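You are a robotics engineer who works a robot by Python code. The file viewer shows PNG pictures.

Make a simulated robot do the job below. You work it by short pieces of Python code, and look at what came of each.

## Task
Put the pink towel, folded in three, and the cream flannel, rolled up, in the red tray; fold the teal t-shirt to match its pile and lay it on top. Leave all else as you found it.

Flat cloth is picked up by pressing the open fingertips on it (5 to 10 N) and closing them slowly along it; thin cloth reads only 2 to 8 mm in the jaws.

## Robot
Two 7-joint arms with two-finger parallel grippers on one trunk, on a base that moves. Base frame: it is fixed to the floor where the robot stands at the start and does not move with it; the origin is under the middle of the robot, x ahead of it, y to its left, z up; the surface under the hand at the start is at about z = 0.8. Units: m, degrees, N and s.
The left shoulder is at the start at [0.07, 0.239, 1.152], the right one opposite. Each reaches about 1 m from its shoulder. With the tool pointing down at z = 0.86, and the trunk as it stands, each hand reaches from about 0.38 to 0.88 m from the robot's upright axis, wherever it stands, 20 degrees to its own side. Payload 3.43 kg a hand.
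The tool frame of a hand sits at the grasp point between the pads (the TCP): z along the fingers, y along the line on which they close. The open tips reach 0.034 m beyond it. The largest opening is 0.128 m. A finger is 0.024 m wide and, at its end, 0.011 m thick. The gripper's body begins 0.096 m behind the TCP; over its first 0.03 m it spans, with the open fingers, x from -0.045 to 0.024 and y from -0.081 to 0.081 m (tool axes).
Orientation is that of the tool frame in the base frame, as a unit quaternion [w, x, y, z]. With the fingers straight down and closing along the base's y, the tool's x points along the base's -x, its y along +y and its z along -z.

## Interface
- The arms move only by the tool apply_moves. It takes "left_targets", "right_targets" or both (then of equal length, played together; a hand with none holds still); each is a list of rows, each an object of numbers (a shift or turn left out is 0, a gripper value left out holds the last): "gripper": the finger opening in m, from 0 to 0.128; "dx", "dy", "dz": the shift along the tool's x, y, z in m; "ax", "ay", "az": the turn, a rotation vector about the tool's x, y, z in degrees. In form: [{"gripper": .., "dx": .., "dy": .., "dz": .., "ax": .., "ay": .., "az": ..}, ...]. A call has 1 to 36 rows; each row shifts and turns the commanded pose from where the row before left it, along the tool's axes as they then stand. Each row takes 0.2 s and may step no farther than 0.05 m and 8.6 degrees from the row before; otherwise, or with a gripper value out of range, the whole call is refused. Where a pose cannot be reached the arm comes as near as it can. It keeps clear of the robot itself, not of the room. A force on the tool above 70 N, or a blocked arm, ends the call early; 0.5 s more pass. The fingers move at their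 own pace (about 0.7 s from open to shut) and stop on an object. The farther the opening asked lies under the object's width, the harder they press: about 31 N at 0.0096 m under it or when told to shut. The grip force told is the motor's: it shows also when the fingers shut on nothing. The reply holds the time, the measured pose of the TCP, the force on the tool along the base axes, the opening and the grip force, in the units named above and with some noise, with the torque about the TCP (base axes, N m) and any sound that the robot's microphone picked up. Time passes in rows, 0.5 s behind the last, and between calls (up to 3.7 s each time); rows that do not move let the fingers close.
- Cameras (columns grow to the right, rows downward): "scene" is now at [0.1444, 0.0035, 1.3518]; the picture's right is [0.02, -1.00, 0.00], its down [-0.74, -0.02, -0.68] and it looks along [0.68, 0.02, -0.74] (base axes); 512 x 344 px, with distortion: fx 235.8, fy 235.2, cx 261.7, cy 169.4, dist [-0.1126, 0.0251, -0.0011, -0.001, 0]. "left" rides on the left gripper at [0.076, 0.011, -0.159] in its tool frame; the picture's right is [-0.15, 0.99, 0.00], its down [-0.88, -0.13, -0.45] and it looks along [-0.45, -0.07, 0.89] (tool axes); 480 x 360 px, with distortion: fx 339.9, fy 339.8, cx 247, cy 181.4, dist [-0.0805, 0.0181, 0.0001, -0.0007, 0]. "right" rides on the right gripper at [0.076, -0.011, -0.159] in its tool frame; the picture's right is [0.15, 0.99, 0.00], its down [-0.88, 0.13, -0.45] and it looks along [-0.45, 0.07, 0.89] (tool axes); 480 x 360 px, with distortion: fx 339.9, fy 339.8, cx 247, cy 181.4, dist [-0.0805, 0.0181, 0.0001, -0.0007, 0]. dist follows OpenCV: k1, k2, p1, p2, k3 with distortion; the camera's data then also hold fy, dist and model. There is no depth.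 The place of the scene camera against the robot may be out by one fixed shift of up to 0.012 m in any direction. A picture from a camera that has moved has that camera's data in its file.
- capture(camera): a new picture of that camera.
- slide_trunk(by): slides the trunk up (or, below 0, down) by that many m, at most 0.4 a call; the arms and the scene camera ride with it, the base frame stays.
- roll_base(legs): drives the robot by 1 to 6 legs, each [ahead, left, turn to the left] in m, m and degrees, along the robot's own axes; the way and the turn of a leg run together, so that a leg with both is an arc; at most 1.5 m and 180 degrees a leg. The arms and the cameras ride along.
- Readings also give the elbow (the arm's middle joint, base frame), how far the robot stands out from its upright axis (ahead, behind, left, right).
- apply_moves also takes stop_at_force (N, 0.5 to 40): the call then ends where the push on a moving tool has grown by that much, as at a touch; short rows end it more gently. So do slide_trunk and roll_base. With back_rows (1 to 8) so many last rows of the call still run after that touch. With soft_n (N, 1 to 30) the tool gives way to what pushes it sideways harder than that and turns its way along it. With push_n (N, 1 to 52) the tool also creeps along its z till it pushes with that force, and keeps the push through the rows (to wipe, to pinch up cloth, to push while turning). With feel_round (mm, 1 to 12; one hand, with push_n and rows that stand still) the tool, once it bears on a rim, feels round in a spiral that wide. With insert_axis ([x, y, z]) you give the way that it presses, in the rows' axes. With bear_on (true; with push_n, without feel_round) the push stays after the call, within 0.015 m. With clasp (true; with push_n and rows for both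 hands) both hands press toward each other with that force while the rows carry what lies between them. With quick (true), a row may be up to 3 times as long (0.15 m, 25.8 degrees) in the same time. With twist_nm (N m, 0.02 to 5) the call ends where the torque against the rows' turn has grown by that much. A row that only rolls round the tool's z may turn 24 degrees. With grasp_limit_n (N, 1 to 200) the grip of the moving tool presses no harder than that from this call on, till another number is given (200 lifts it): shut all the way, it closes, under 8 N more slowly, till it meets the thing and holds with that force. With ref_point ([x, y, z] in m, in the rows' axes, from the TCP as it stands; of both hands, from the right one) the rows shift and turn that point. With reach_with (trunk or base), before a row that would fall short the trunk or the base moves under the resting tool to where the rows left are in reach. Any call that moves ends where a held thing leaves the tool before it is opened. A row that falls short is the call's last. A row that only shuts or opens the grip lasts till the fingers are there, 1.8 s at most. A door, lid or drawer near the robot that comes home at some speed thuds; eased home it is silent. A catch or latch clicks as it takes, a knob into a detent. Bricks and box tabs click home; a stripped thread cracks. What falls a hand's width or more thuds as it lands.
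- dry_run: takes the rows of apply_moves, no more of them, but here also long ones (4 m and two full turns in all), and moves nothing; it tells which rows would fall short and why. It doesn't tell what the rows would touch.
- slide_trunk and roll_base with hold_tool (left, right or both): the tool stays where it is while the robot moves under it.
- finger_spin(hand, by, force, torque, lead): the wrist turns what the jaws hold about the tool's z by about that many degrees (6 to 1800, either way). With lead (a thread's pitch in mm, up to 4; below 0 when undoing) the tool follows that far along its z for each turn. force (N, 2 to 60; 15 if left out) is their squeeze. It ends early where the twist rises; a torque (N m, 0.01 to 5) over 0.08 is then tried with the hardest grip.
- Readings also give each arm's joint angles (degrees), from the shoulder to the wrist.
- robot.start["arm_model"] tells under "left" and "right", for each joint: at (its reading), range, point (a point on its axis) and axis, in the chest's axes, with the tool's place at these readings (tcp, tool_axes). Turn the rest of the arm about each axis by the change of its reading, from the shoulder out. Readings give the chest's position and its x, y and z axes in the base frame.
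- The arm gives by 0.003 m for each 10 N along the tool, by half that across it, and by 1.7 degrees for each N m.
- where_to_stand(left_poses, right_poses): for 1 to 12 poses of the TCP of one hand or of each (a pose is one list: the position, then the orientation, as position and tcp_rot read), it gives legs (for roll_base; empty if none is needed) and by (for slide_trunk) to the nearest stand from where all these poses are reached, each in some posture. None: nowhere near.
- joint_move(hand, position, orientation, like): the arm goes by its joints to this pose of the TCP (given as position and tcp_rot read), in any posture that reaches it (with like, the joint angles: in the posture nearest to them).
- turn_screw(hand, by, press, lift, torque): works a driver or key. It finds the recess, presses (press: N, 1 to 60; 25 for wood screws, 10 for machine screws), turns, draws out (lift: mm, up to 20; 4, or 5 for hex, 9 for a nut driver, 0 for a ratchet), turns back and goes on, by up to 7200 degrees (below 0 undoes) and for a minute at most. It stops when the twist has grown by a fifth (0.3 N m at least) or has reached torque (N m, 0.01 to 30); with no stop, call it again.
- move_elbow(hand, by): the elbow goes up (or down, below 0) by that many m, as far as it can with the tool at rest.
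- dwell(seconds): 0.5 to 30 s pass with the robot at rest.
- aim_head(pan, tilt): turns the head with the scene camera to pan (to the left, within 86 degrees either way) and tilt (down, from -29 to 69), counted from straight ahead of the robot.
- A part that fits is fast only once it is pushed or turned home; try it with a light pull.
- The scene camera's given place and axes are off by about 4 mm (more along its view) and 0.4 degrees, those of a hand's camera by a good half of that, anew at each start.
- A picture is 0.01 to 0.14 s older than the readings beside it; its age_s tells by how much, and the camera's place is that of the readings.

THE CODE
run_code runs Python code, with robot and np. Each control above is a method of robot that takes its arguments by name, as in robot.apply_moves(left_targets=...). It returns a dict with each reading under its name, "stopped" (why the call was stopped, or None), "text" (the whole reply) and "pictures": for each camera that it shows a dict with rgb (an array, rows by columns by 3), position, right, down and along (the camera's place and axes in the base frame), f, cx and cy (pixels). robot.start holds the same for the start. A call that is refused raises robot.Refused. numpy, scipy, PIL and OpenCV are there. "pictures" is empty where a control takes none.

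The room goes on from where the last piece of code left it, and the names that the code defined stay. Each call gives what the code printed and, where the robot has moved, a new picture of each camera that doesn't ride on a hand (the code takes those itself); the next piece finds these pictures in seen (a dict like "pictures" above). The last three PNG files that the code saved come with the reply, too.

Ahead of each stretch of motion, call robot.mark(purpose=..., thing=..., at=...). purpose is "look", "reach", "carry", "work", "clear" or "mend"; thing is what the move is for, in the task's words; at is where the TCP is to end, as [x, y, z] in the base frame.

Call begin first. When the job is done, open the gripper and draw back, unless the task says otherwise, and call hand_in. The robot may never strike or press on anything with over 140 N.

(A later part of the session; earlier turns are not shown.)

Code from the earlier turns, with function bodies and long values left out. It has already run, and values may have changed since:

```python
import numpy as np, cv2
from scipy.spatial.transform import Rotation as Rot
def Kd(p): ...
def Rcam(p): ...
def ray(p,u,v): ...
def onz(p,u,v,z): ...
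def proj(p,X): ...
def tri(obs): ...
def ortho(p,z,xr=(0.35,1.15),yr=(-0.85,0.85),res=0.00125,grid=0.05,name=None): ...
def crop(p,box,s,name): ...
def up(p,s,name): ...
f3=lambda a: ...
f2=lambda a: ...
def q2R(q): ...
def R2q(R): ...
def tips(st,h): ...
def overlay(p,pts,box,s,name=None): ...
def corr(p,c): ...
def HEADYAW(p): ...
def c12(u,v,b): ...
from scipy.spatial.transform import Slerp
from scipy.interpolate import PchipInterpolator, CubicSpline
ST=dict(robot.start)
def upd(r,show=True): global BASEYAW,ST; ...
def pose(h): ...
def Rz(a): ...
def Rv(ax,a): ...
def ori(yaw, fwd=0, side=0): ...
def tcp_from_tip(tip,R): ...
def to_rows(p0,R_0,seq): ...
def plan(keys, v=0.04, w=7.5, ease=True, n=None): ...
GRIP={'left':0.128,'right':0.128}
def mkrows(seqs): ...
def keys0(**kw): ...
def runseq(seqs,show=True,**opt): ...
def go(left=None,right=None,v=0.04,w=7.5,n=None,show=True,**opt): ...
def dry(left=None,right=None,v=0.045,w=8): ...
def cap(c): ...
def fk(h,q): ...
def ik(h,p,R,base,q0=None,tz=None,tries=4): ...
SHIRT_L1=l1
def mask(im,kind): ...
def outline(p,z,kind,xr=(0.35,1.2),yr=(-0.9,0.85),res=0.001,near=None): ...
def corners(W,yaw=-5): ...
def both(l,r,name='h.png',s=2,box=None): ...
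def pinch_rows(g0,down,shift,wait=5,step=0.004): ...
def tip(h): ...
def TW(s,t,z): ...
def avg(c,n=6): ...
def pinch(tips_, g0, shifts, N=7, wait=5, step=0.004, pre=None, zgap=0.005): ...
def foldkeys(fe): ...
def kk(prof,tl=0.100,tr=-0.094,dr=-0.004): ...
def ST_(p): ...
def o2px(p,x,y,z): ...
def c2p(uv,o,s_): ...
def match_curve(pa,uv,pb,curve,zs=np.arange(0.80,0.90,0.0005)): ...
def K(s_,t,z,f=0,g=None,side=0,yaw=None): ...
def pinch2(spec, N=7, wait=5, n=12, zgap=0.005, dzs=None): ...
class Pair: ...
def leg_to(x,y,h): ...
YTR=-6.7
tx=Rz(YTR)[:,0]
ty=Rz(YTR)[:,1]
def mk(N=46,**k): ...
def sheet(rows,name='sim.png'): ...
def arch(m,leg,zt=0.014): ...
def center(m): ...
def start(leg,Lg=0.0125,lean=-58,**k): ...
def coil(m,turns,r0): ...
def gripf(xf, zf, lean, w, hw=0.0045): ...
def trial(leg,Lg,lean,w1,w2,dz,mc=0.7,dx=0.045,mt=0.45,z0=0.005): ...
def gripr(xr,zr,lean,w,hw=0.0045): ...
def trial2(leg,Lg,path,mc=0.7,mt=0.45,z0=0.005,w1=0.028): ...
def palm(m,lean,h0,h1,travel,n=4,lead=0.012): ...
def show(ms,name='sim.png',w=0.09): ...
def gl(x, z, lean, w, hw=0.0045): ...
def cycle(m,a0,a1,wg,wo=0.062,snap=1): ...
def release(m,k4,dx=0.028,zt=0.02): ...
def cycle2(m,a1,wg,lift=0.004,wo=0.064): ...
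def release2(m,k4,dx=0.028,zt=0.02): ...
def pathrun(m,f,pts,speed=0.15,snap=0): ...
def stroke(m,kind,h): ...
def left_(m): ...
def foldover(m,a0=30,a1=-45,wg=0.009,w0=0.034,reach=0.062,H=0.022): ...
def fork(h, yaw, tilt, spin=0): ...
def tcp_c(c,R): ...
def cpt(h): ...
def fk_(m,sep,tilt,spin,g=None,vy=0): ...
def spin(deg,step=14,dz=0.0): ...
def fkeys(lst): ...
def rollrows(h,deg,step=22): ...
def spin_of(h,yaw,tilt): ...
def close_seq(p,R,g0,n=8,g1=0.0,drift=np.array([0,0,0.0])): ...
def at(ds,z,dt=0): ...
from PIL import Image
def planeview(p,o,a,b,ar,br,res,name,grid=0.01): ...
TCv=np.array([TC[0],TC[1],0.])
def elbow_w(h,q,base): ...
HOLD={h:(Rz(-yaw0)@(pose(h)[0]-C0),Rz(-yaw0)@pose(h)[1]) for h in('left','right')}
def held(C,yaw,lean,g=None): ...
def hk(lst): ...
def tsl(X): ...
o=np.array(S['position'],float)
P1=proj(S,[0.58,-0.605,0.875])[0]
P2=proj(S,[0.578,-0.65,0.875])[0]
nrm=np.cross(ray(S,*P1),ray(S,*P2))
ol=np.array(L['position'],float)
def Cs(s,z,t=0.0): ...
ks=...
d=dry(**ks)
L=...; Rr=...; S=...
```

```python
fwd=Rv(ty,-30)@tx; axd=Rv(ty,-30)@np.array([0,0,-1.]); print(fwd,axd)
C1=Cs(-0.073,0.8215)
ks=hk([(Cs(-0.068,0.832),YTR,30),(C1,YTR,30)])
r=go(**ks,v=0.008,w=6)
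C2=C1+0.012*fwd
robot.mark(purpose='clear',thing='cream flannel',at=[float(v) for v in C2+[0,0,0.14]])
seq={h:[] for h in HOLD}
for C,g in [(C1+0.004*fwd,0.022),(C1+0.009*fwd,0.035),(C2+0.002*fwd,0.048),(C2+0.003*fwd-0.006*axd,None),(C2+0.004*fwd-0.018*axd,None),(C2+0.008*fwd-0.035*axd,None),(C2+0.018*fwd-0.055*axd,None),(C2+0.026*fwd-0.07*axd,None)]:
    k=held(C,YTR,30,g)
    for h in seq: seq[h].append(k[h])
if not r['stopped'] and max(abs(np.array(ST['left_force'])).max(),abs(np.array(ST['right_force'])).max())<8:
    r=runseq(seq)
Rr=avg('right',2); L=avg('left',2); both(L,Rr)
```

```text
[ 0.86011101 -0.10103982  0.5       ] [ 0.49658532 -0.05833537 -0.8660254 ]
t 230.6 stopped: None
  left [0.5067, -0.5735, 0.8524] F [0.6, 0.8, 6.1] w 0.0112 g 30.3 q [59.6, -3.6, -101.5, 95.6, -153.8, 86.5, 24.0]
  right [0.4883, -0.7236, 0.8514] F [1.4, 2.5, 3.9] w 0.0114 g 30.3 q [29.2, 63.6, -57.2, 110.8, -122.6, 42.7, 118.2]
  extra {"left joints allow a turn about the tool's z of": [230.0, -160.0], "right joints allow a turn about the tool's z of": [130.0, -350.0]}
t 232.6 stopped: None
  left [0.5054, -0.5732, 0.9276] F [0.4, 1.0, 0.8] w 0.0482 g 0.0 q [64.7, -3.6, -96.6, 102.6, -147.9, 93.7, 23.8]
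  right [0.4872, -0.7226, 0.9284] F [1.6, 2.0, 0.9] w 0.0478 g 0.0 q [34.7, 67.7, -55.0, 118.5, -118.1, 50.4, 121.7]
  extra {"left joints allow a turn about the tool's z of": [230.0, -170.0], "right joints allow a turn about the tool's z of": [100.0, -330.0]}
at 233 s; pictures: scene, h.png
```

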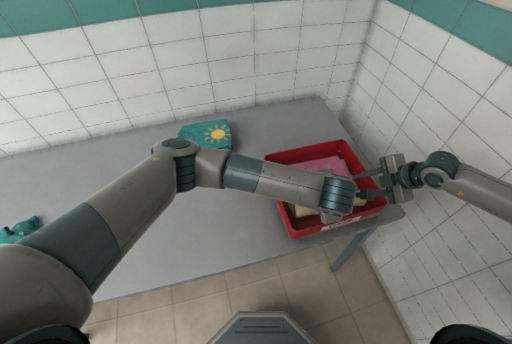

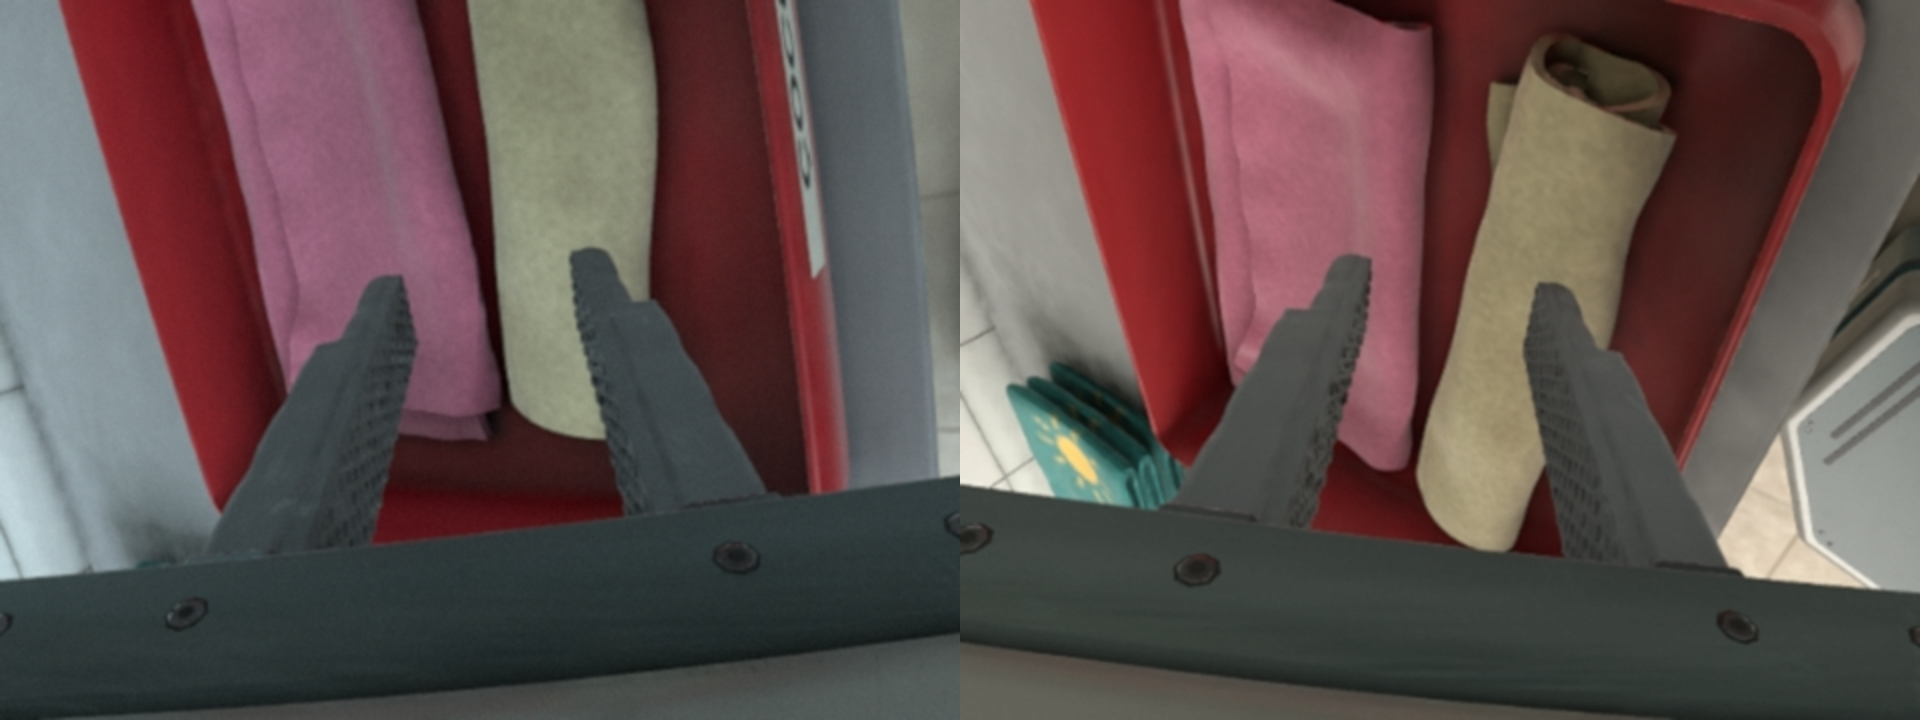

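```python
Image.fromarray(SHIRT_L1['rgb']).resize((1440,1080),Image.BICUBIC).save('c.png')
print(robot.start['left_joint angles'],robot.start['right_joint angles'],robot.start['left_position'],robot.start['right_position'],robot.start['left_tcp_rot'])
S=avg('scene',3); crop(S,(160,105,250,175),12,'d.png')
```

```text
[91.5, 58.6, -82.4, 116.5, -85.4, 97.6, -121.8] [87.0, 23.0, -75.8, 85.3, -94.1, 102.6, -118.4] [0.5283, 0.3231, 0.9711] [0.6668, -0.1028, 0.9713] [-0.001, 0.0, 1.0, -0.001]
at 233 s; pictures: c.png, d.png
```

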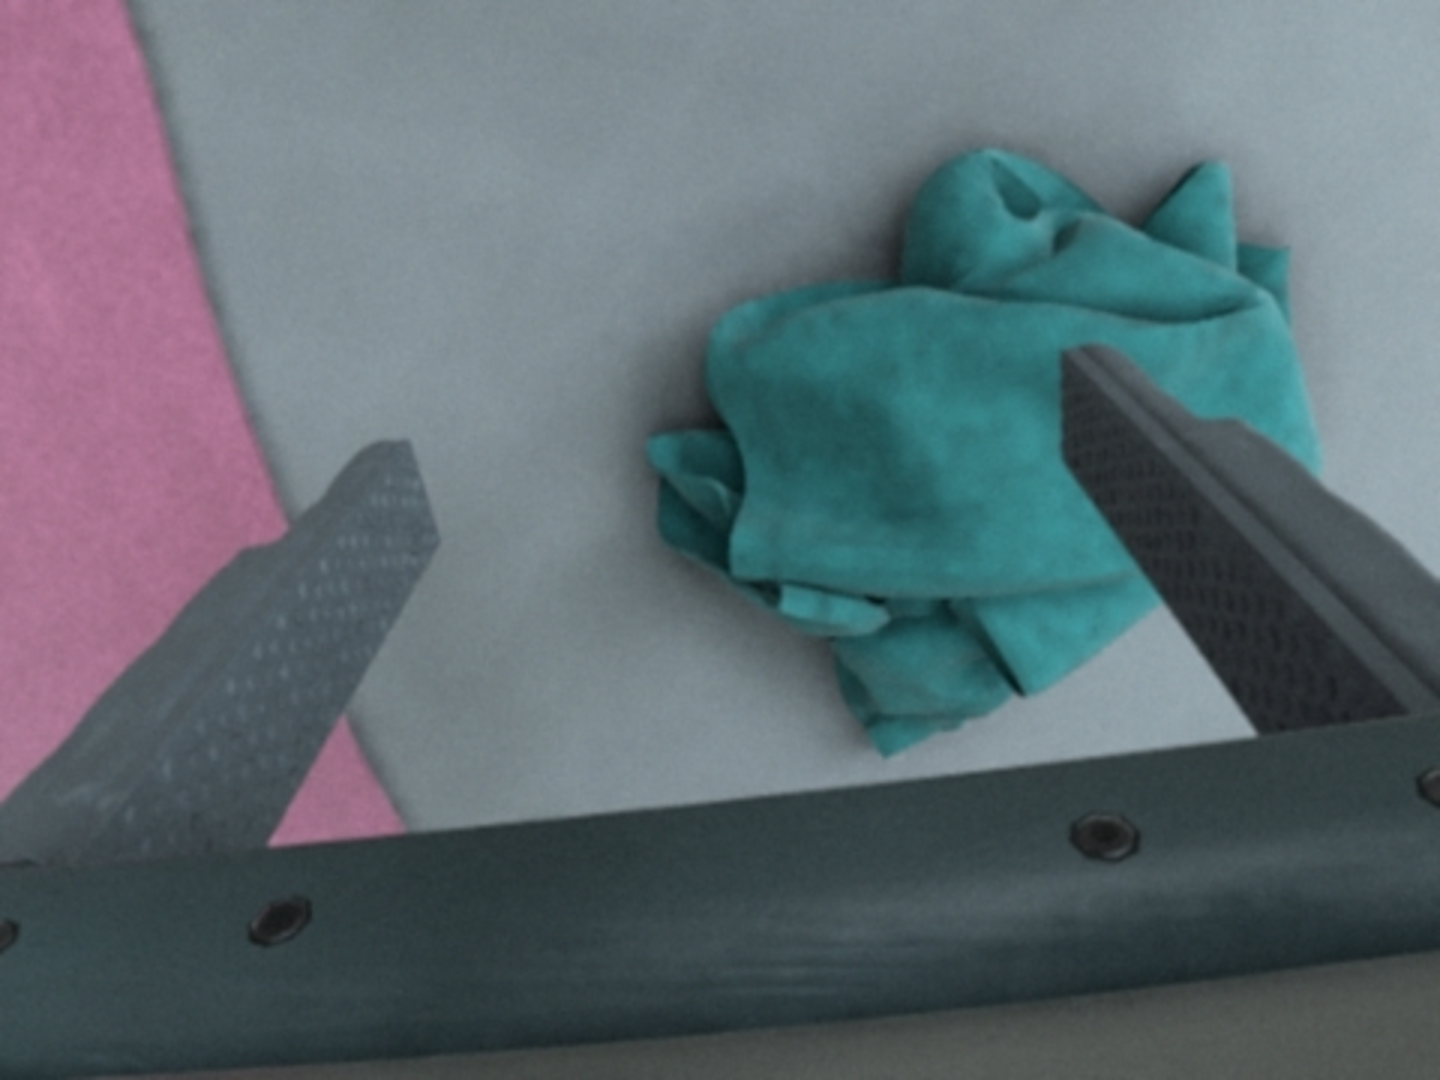

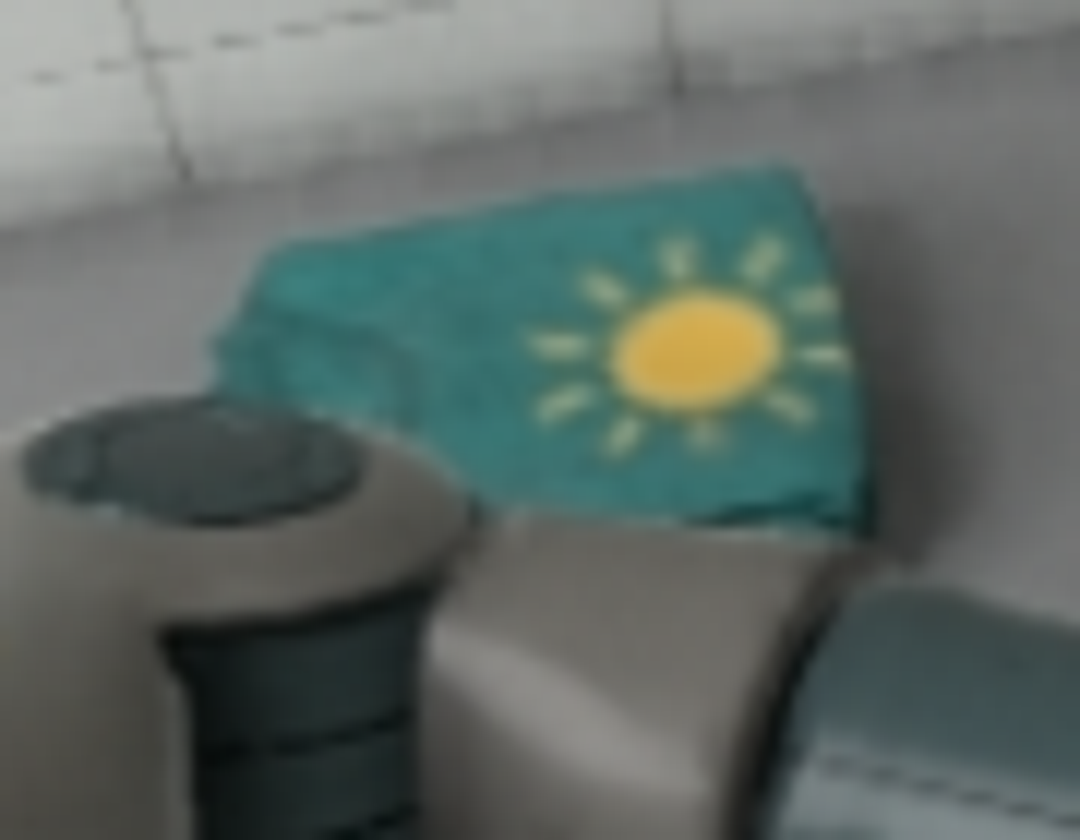

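```python
def plan(keys,v=0.04,w=7.5,ease=True,n=None,lim=(0.049,8.5)):
    hs=list(keys); m=len(keys[hs[0]])
    seg=np.zeros(m-1)
    for h in hs:
        for i in range(m-1):
            a,b=keys[h][i],keys[h][i+1]
            seg[i]=max(seg[i],np.linalg.norm(np.array(b[0])-a[0])/v,np.degrees(Rot.from_matrix(a[1].T@b[1]).magnitude())/w,0.3)
    T=np.r_[0,np.cumsum(seg)]
    N=n or int(np.ceil(T[-1]+(1.5 if ease else 0)))
    while True:
        u=np.arange(1,N+1)/N
        if ease and N>3:
            sp=np.ones(N); sp[0]=0.5; sp[-1]=0.35; sp[-2]=0.75; u=np.cumsum(sp)/sp.sum()
        t=np.clip(u*T[-1],0,T[-1]); out={}; ok=True
        for h in hs:
            Pp=PchipInterpolator(T,np.array([k[0] for k in keys[h]],float))(t)
            Rr=Slerp(T,Rot.from_matrix([k[1] for k in keys[h]]))(t).as_matrix()
            gs=[k[2] for k in keys[h]]
            if all(g is None for g in gs): G=[None]*N
            else:
                gs=list(gs)
                if gs[0] is None: gs[0]=GRIP[h]
                for i in range(1,m):
                    if gs[i] is None: gs[i]=gs[i-1]
                G=list(np.interp(t,T,gs)); last=GRIP[h]
                for i in range(N):
                    rem=abs(gs[-1]-G[i])
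                    if abs(G[i]-last)<0.0035 and not(i==N-1 and abs(G[i]-last)>1e-6): G[i]=None
                    else:
                        if rem<0.0035: G[i]=gs[-1]
                        last=G[i]
            out[h]=list(zip(Pp,Rr,G))
            pp=np.vstack([keys[h][0][0],Pp]); rr=Rot.from_matrix(np.concatenate([[keys[h][0][1]],Rr]))
            if np.linalg.norm(np.diff(pp,axis=0),axis=1).max()>lim[0] or np.degrees((rr[:-1].inv()*rr[1:]).magnitude()).max()>lim[1]: ok=False
        if ok: return out
        N+=1
def goq(left=None,right=None,v=0.045,w=17,n=None,show=True,**opt):
    return runseq(plan(keys0(left=left,right=right),v,w,n=n,lim=(0.14,25)),show,quick=True,**opt)
def rel(a,l,z):
    bx,by,bh=ST['robot x, y, heading']; return Rz(bh)@np.array([a,l,0])+[bx,by,z]
def lerpR(A,B,f): return Slerp([0,1],Rot.from_matrix([A,B]))(f).as_matrix()
bh=ST['robot x, y, heading'][2]
pl,Rl=pose('left'); pr,Rr_=pose('right')
RLe=ori(bh,8); 
def Rrr(f): return Rv(ty,-30*(1-f)-10*f)@fork('right',YTR+(bh-YTR)*f,76-16*f,180*(1-f))
kl=[(pl+[0.005,0.03,0.07],lerpR(Rl,RLe,0.12),None),(pl*0.5+rel(0.47,0.2,1.05)*0.5+[0,0,0.045],lerpR(Rl,RLe,0.55),0.07),(rel(0.47,0.2,1.05),RLe,0.10)]
kr=[(pr+[0.005,0.005,0.07],Rrr(0.1),None),(pr*0.5+rel(0.45,-0.25,1.08)*0.5+[0,0,0.045],Rrr(0.55),None),(rel(0.45,-0.25,1.08),Rrr(1.0),0.06)]
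d=dry(left=kl,right=kr)
sq=plan(keys0(left=kl,right=kr),0.045,17,lim=(0.14,25))
def hand_pts(p,R):
    P=[[0,0,0.034],[0,0,-0.03],[0,0,-0.11],[0,0.06,-0.11],[0,-0.06,-0.11],[0.08,0,-0.16],[0,0,-0.17],[0,0,-0.24]]
    return p+np.array(P)@R.T
HR=np.array([0.02,0.03,0.04,0.035,0.035,0.028,0.045,0.06])
def gap(a,b):
    A=hand_pts(a[0],a[1]);B=hand_pts(b[0],b[1])
    return (np.linalg.norm(A[:,None]-B[None],axis=2)-HR[:,None]-HR[None]).min()
print([round(gap(a,b),3) for a,b in zip(sq['left'],sq['right'])])
```

```text
21 rows: every row is in reach
[np.float64(0.089), np.float64(0.11), np.float64(0.127), np.float64(0.137), np.float64(0.156), np.float64(0.185), np.float64(0.216), np.float64(0.253), np.float64(0.278), np.float64(0.302), np.float64(0.322), np.float64(0.332)]
at 233 s; pictures: scene
```

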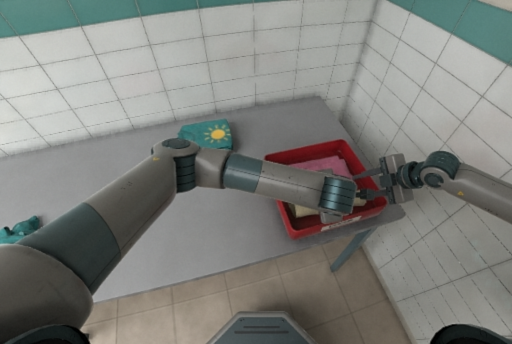

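```python
b=ST['robot x, y, heading']; q=ST['right_joint angles']; ys=[]
for s_ in sq['right'][::2]+[sq['right'][-1]]:
    e,q=ik('right',s_[0],s_[1],b,q,tries=1); ys.append(np.round(elbow_w('right',q,b)[3],2))
print(ys,q)
if min(y[1] for y in ys)>-0.90:
    robot.mark(purpose='clear',thing='cream flannel',at=[float(v) for v in kl[-1][0]])
    r=runseq(sq,quick=True)
    print({k:ST[k] for k in ST if 'elbow' in k or 'stands' in k})
    PILE_L=avg('left',6); TRAY_R=avg('right',3); S=avg('scene',3)
    Image.fromarray(PILE_L['rgb']).resize((1440,1080),Image.BICUBIC).save('c.png'); crop(S,(250,130,400,250),8,'d.png')
```

```text
[array([ 0.04, -0.87,  1.19]), array([ 0.05, -0.88,  1.22]), array([ 0.04, -0.88,  1.23]), array([ 0.05, -0.88,  1.23]), array([ 0.04, -0.88,  1.24]), array([ 0.05, -0.88,  1.24]), array([ 0.05, -0.88,  1.24])] [ 51.  72. -53. 134. -87.  65. -37.]
t 235.8 stopped: None
  left [0.6135, -0.2074, 1.0516] F [0.0, 0.2, 0.9] w 0.0996 g 0.1 q [92.8, 47.5, -100.9, 134.2, -103.0, 81.8, -92.3]
  right [0.4277, -0.6169, 1.08] F [2.8, 0.8, 1.4] w 0.06 g 0.0 q [52.1, 72.1, -54.6, 133.5, -88.0, 64.4, -36.8]
  extra {"left joints allow a turn about the tool's z of": [80.0, -270.0], "right joints allow a turn about the tool's z of": [200.0, -130.0], 'the right upper arm leant on something, up to 11 N': ''}
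{'left_elbow': [0.656, 0.134, 1.335], 'right_elbow': [0.054, -0.889, 1.244], 'stands out': [0.5, 0.3, 0.61, 0.72]}
at 236 s; pictures: scene, c.png, d.png
```

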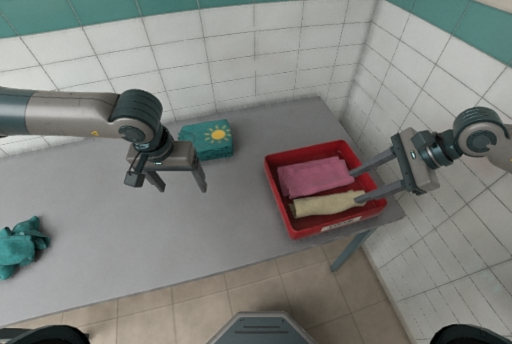

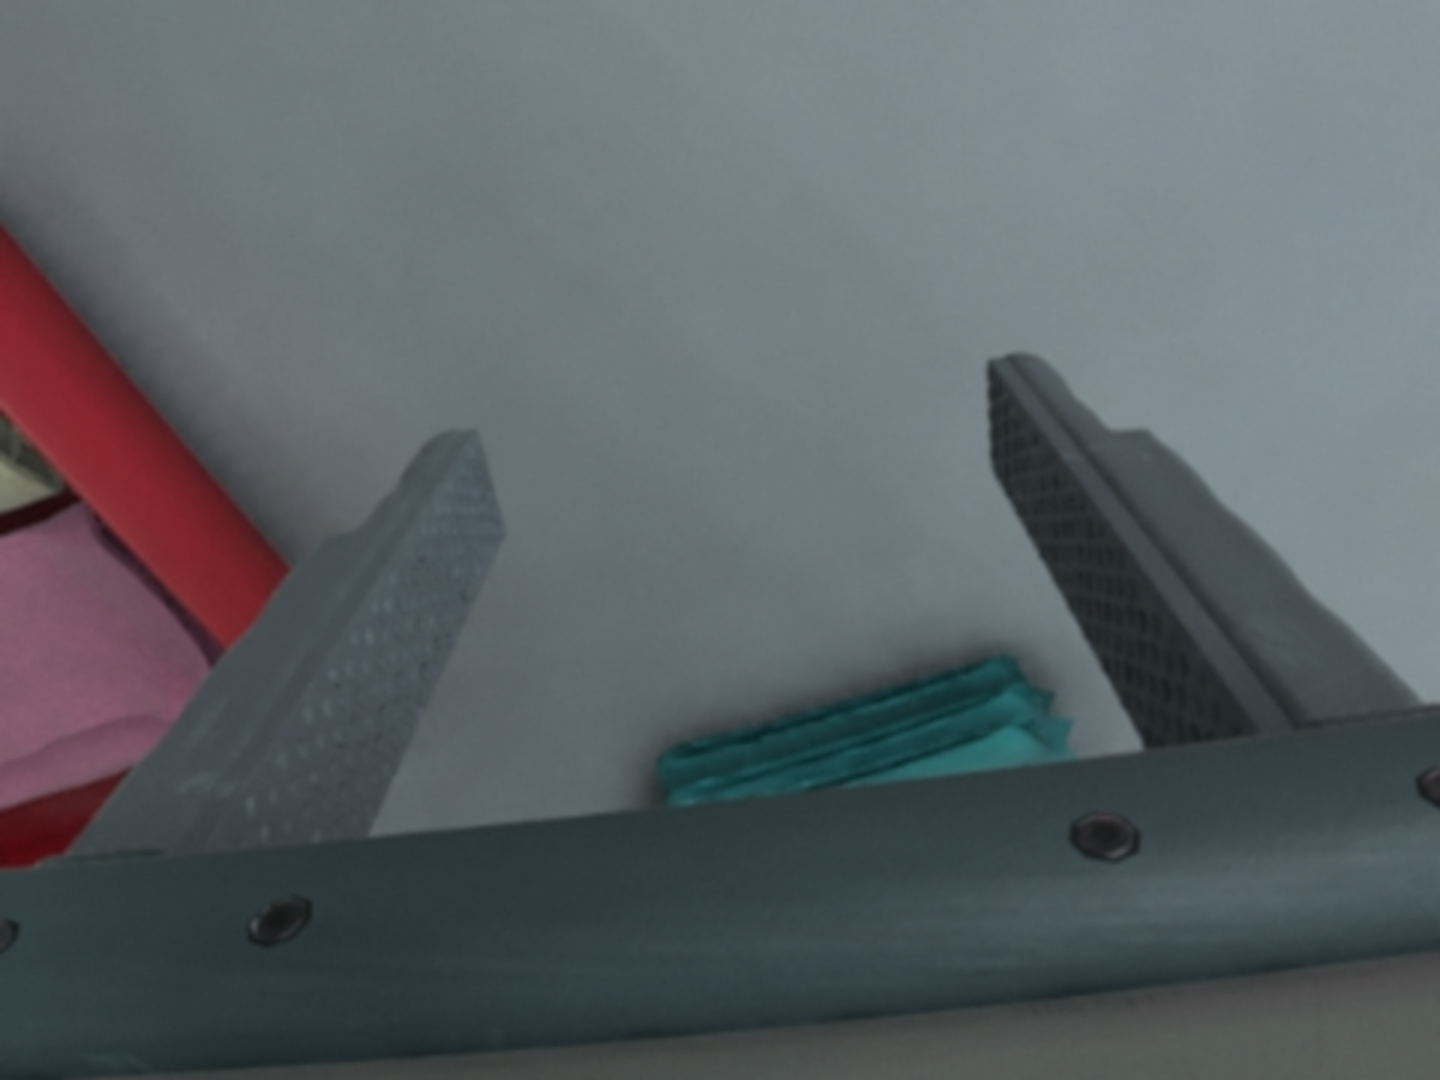

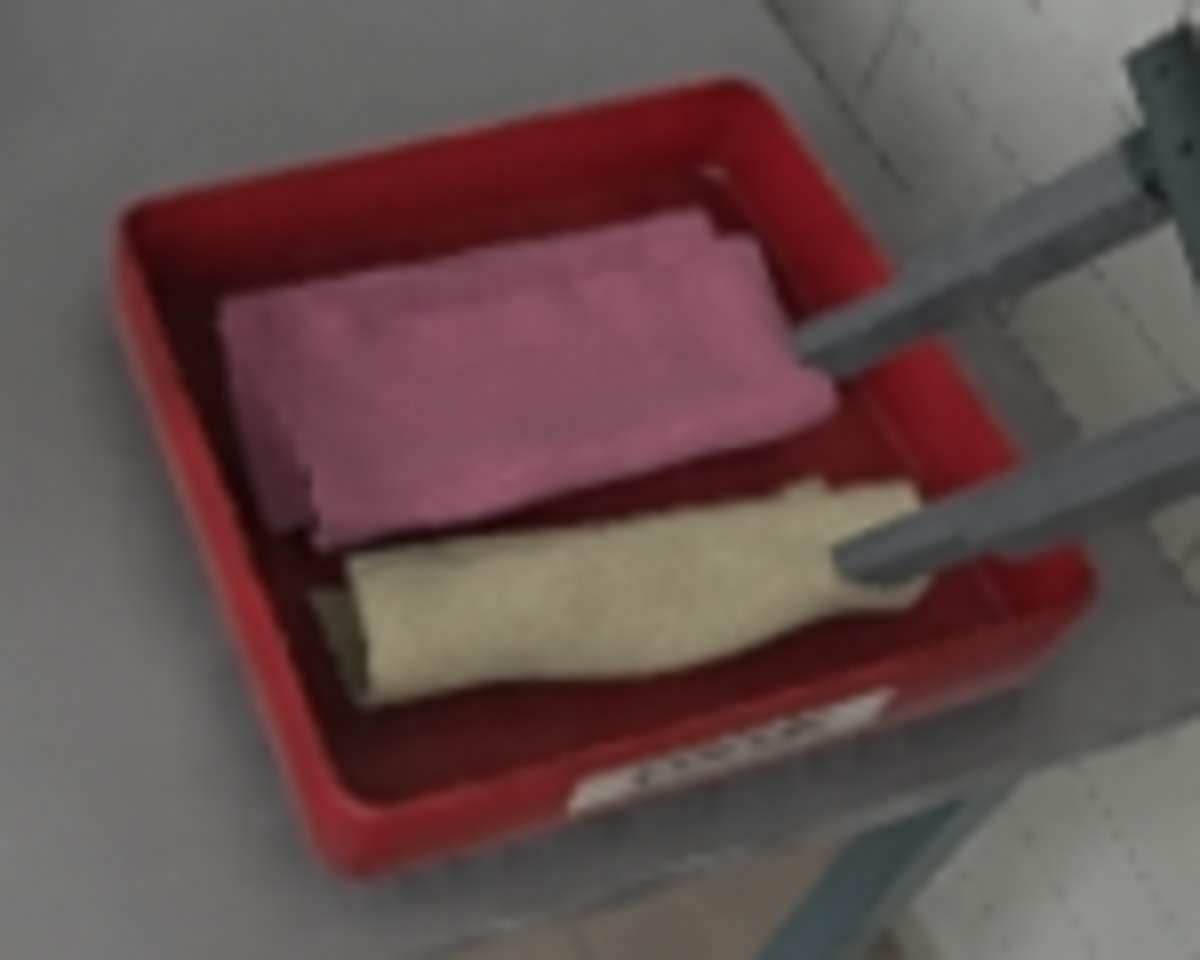

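```python
print(r['text'][-900:])
robot.mark(purpose='look',thing='what the right arm touched',at=[float(v) for v in pose('right')[0]])
r=upd(robot.aim_head(pan=-84,tilt=18))
SR1=avg('scene',4); Image.fromarray(SR1['rgb']).resize((1536,1032),Image.BICUBIC).save('s.png')
```

```text
h: 0.0996
left_finger_force: 0.1
left_joint angles: [92.8, 47.5, -100.9, 134.2, -103.0, 81.8, -92.3]
left_elbow: [0.656, 0.134, 1.335]
right_position: [0.4277, -0.6169, 1.08]
right_tcp_rot: [-0.091, 0.781, 0.552, 0.277]
right_force: [2.8, 0.8, 1.4]
right_wrist_torque: [-0.26, 0.49, 0.15]
right_width: 0.06
right_finger_force: 0.0
right_joint angles: [52.1, 72.1, -54.6, 133.5, -88.0, 64.4, -36.8]
right_elbow: [0.054, -0.889, 1.244]
left joints allow a turn about the tool's z of: [80.0, -270.0]
right joints allow a turn about the tool's z of: [200.0, -130.0]
the right upper arm leant on something, up to 11 N
trunk travel left (down, up): [-0.803, 0.137]
robot x, y, heading: [0.1032, -0.2165, -22.0]
stands out: [0.5, 0.3, 0.61, 0.72]
chest position: [0.1054, -0.2217, 1.3251]
chest axes: [[0.928, -0.3724, -0.0034], [0.3724, 0.9281, 0.0006], [0.0029, -0.0019, 1.0]]
head pan, tilt: [-0.1, 51.9]
t 237.7 stopped: None
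  left [0.6136, -0.2072, 1.0517] F [0.1, 0.0, 0.3] w 0.0996 g 0.1 q [92.8, 47.6, -100.9, 134.2, -103.0, 81.8, -92.3]
  right [0.4276, -0.6167, 1.0801] F [2.9, 0.5, 1.3] w 0.06 g 0.0 q [52.1, 72.1, -54.6, 133.5, -88.0, 64.4, -36.8]
at 238 s; pictures: scene, s.png
```

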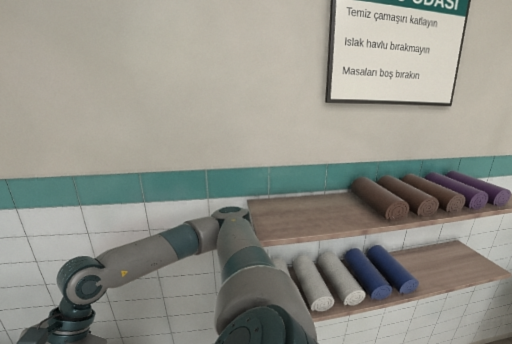

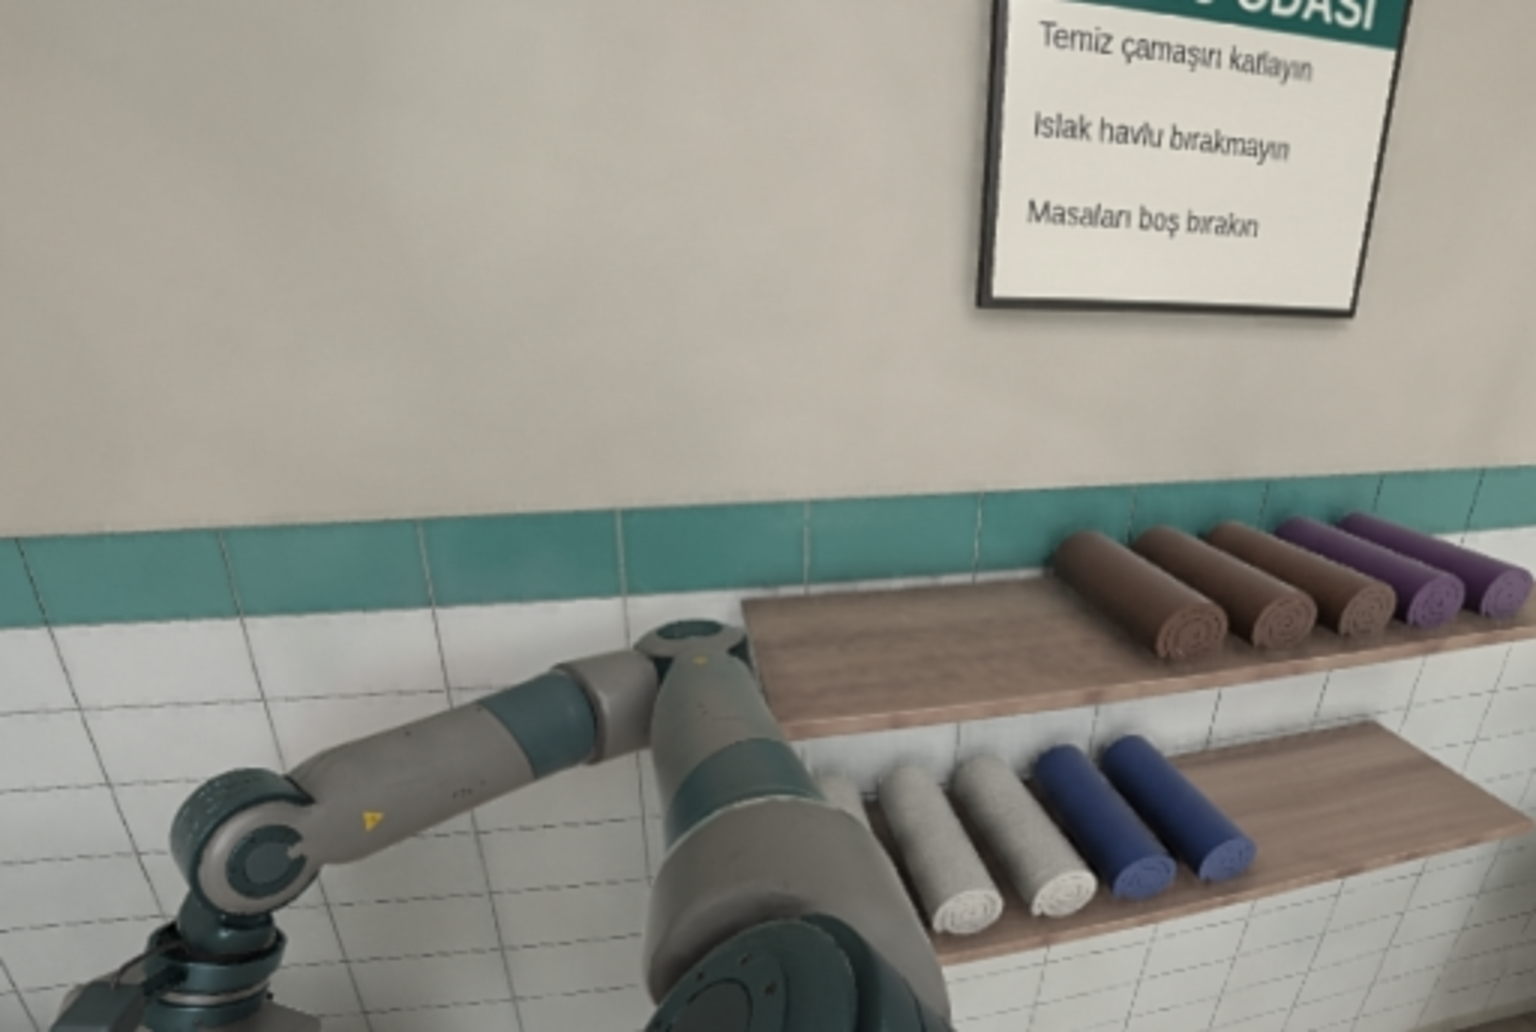

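```python
robot.mark(purpose='look',thing='teal t-shirt',at=[0.75,0.41,0.9])
r=upd(robot.aim_head(pan=62,tilt=30),False)
SL1=avg('scene',3); Image.fromarray(SL1['rgb']).resize((1536,1032),Image.BICUBIC).save('s.png')
print(r['text'][-400:])
```

```text
force: 0.0
right_joint angles: [52.1, 72.1, -54.6, 133.5, -88.0, 64.4, -36.8]
right_elbow: [0.054, -0.889, 1.244]
trunk travel left (down, up): [-0.803, 0.137]
robot x, y, heading: [0.1032, -0.2165, -22.0]
stands out: [0.5, 0.3, 0.61, 0.72]
chest position: [0.1053, -0.2214, 1.3252]
chest axes: [[0.928, -0.3725, -0.0032], [0.3725, 0.928, 0.0005], [0.0028, -0.0017, 1.0]]
head pan, tilt: [61.9, 30.0]
at 240 s; pictures: scene, s.png
```

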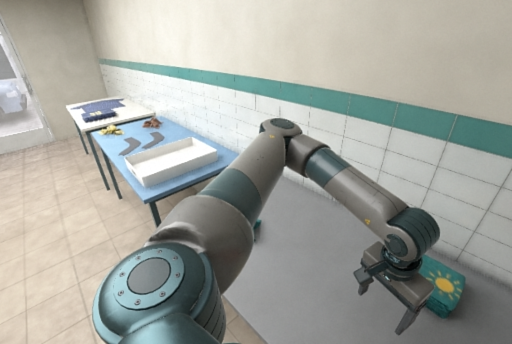

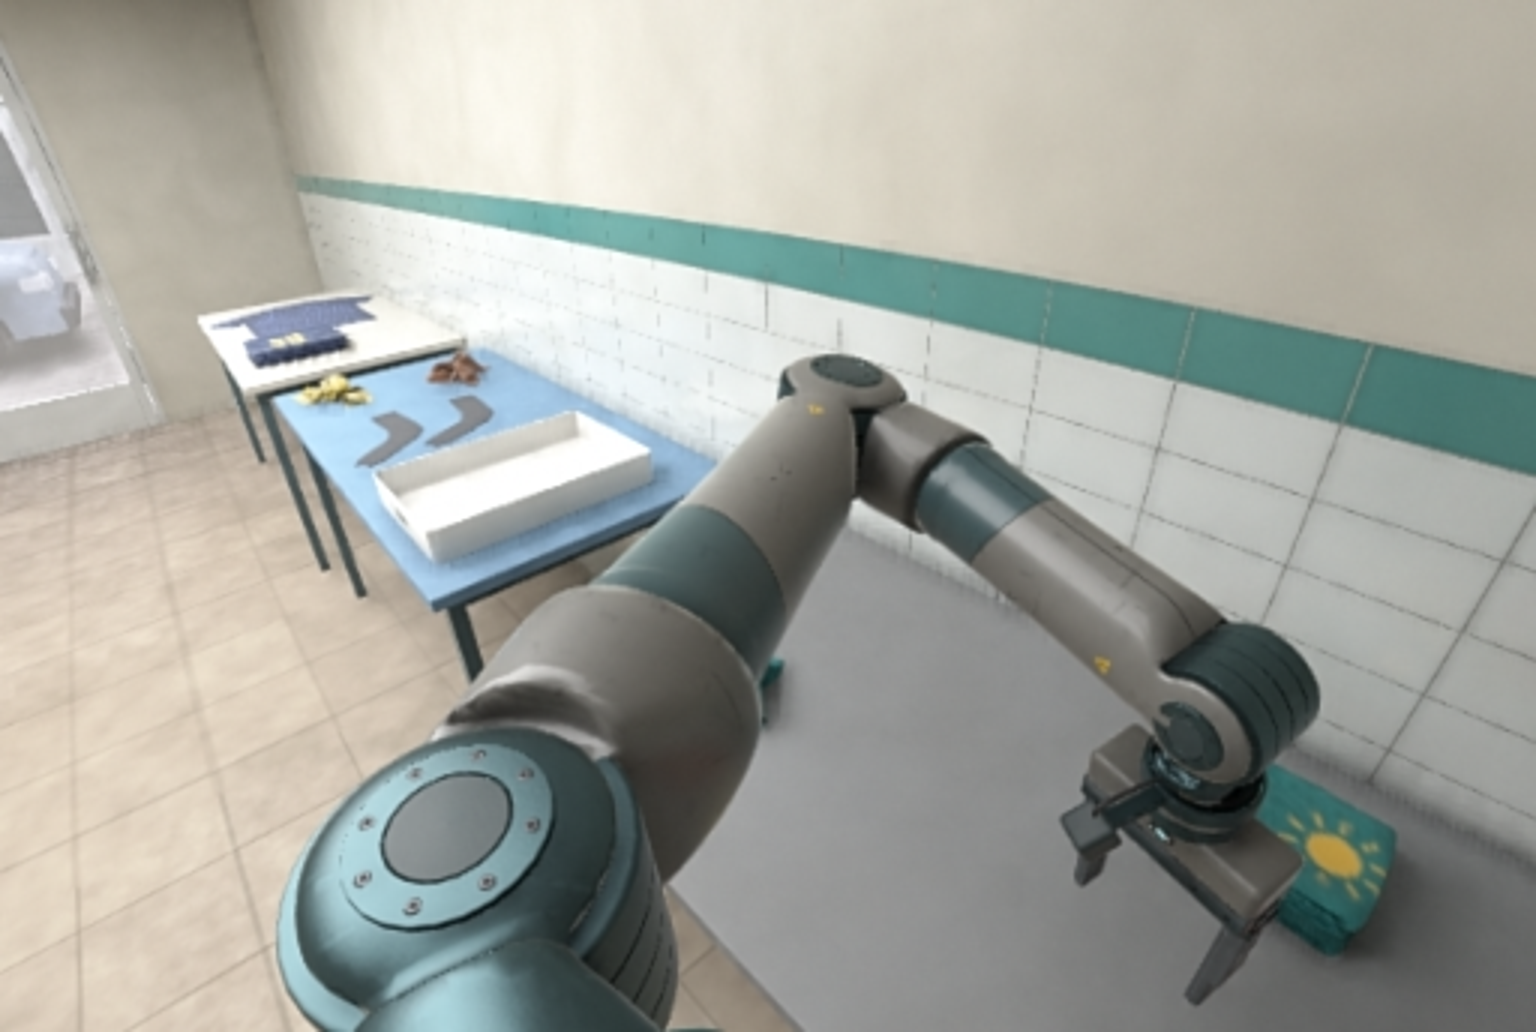

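```python
robot.mark(purpose='reach',thing='teal t-shirt',at=[0.67,0.38,1.05])
r=upd(robot.roll_base(legs=[leg_to(0.19,0.24,-6)]))
print(ST['robot x, y, heading'])
r=upd(robot.aim_head(pan=0,tilt=50),False)
S=avg('scene',4); L=avg('left',6)
Image.fromarray(L['rgb']).resize((1440,1080),Image.BICUBIC).save('c.png')
uv=proj(S,[0.75,0.41,0.83])[0]; print(uv); crop(S,(int(uv[0])-55,int(uv[1])-45,int(uv[0])+55,int(uv[1])+45),11,'d.png')
```

```text
t 243.5 stopped: None
  left [0.683, 0.4034, 1.0516] F [0.1, 0.3, 0.4] w 0.0996 g 0.0 q [92.7, 47.5, -100.9, 134.2, -103.1, 81.8, -92.2]
  right [0.6143, -0.0409, 1.0791] F [2.5, 1.9, 1.5] w 0.06 g 0.0 q [52.0, 72.2, -54.6, 133.8, -88.5, 64.2, -36.7]
[0.1941, 0.2547, -6.4]
[197.5754295 212.0657356]
at 245 s; pictures: scene, c.png, d.png
```

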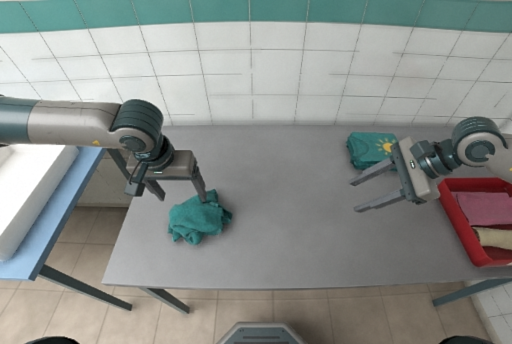

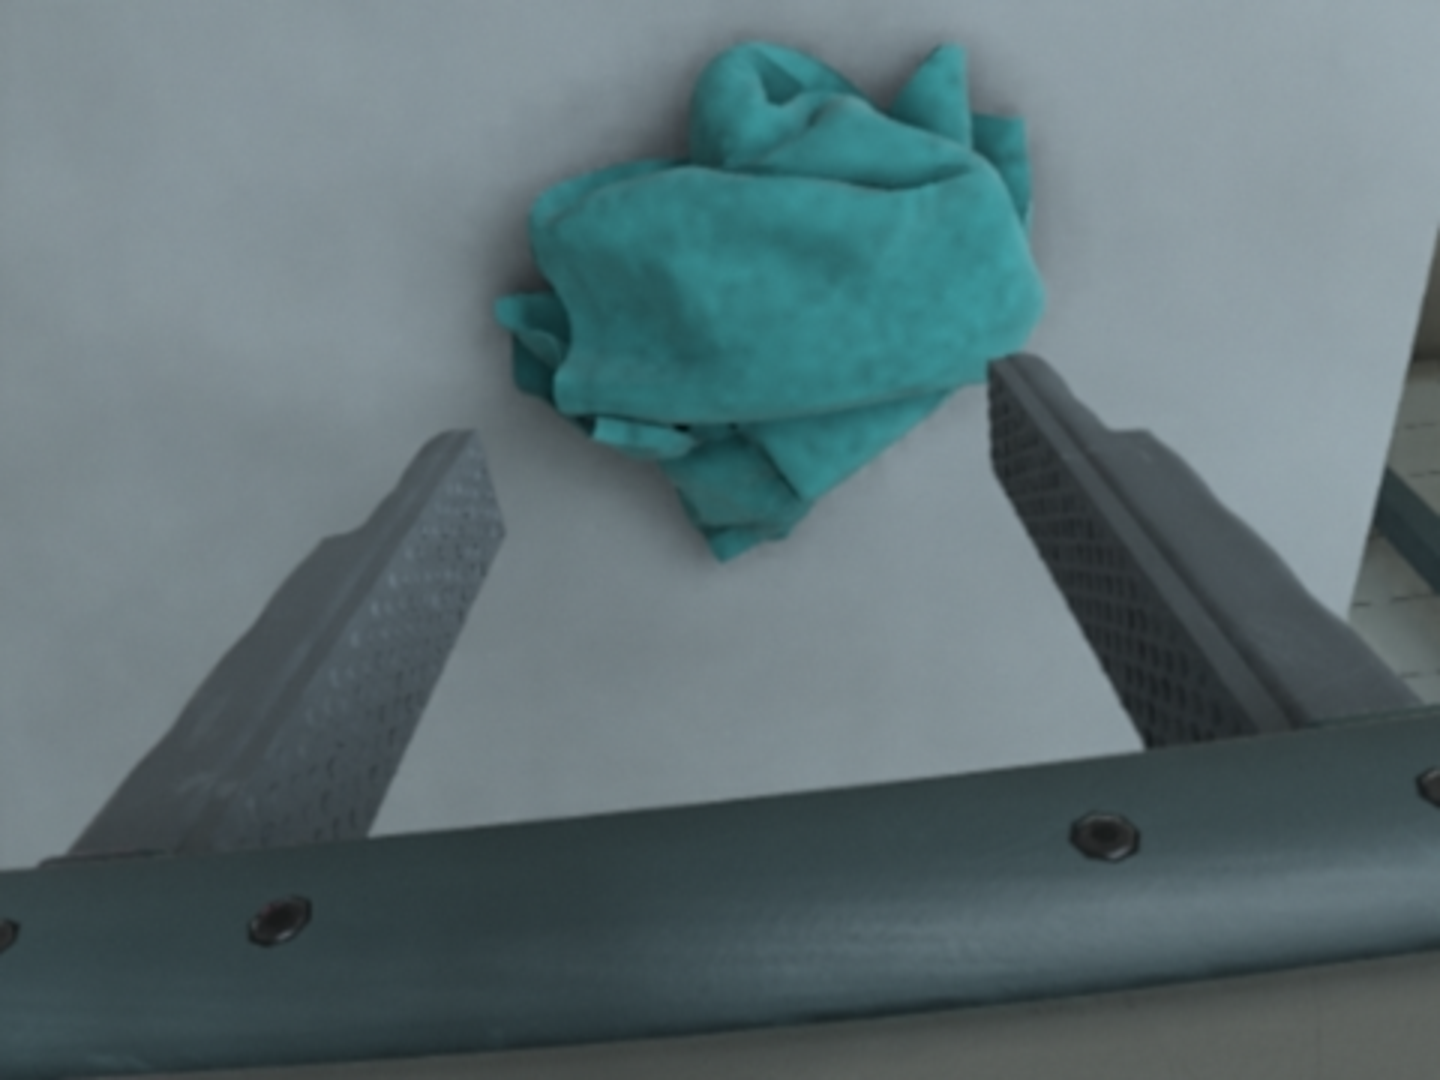

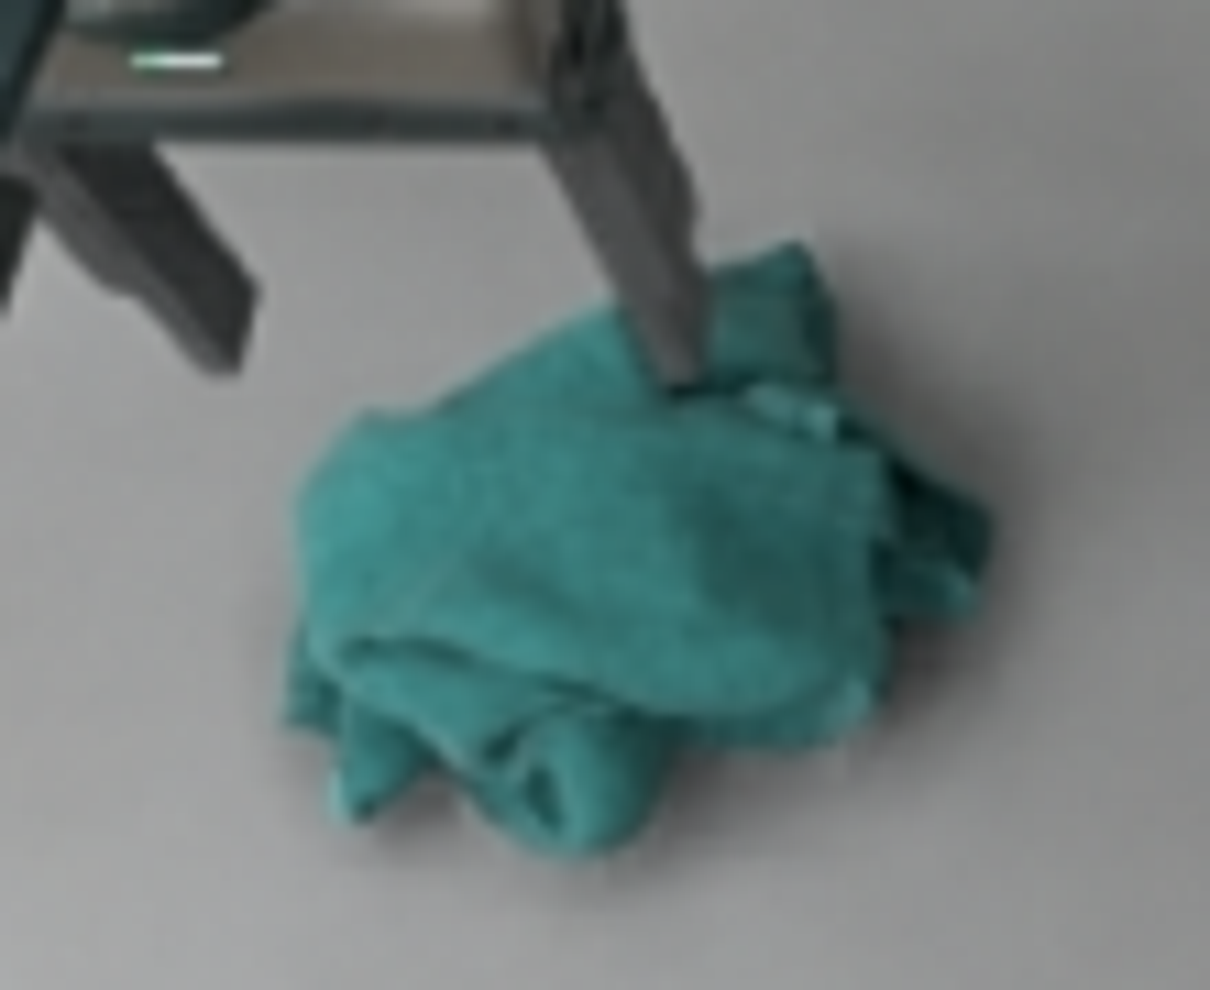

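```python
def enh(p,box,s,name,clip=2.5,sharp=1.0,rot=False):
    a=p['rgbf'] if 'rgbf' in p else p['rgb'].astype(np.float32)
    a=a[box[1]:box[3],box[0]:box[2]]
    a=cv2.resize(a.astype(np.float32),None,fx=s,fy=s,interpolation=cv2.INTER_CUBIC)
    a=a+sharp*(a-cv2.GaussianBlur(a,(0,0),1.3*s))
    a=np.clip(a,0,255).astype(np.uint8)
    lab=cv2.cvtColor(a,cv2.COLOR_RGB2LAB); lab[...,0]=cv2.createCLAHE(clip,(4,4)).apply(lab[...,0])
    a=cv2.cvtColor(lab,cv2.COLOR_LAB2RGB)
    if rot: a=a[::-1,::-1]
    Image.fromarray(np.ascontiguousarray(a)).save(name)
def avg(c,n=6):
    ps=[cap(c) for _ in range(n)]; p=dict(ps[-1]); p['rgbf']=np.mean([q['rgb'].astype(np.float32) for q in ps],0); p['rgb']=p['rgbf'].round().astype(np.uint8); return p
L=avg('left',14); enh(L,(150,0,360,200),6,'c.png')
Rr=avg('right',8); Image.fromarray(Rr['rgb']).resize((960,720),Image.BICUBIC).save('d.png')
enh(SL1,(60,90,160,135),12,'e.png',clip=1.2)
```

```text
at 245 s; pictures: c.png, d.png, e.png
```

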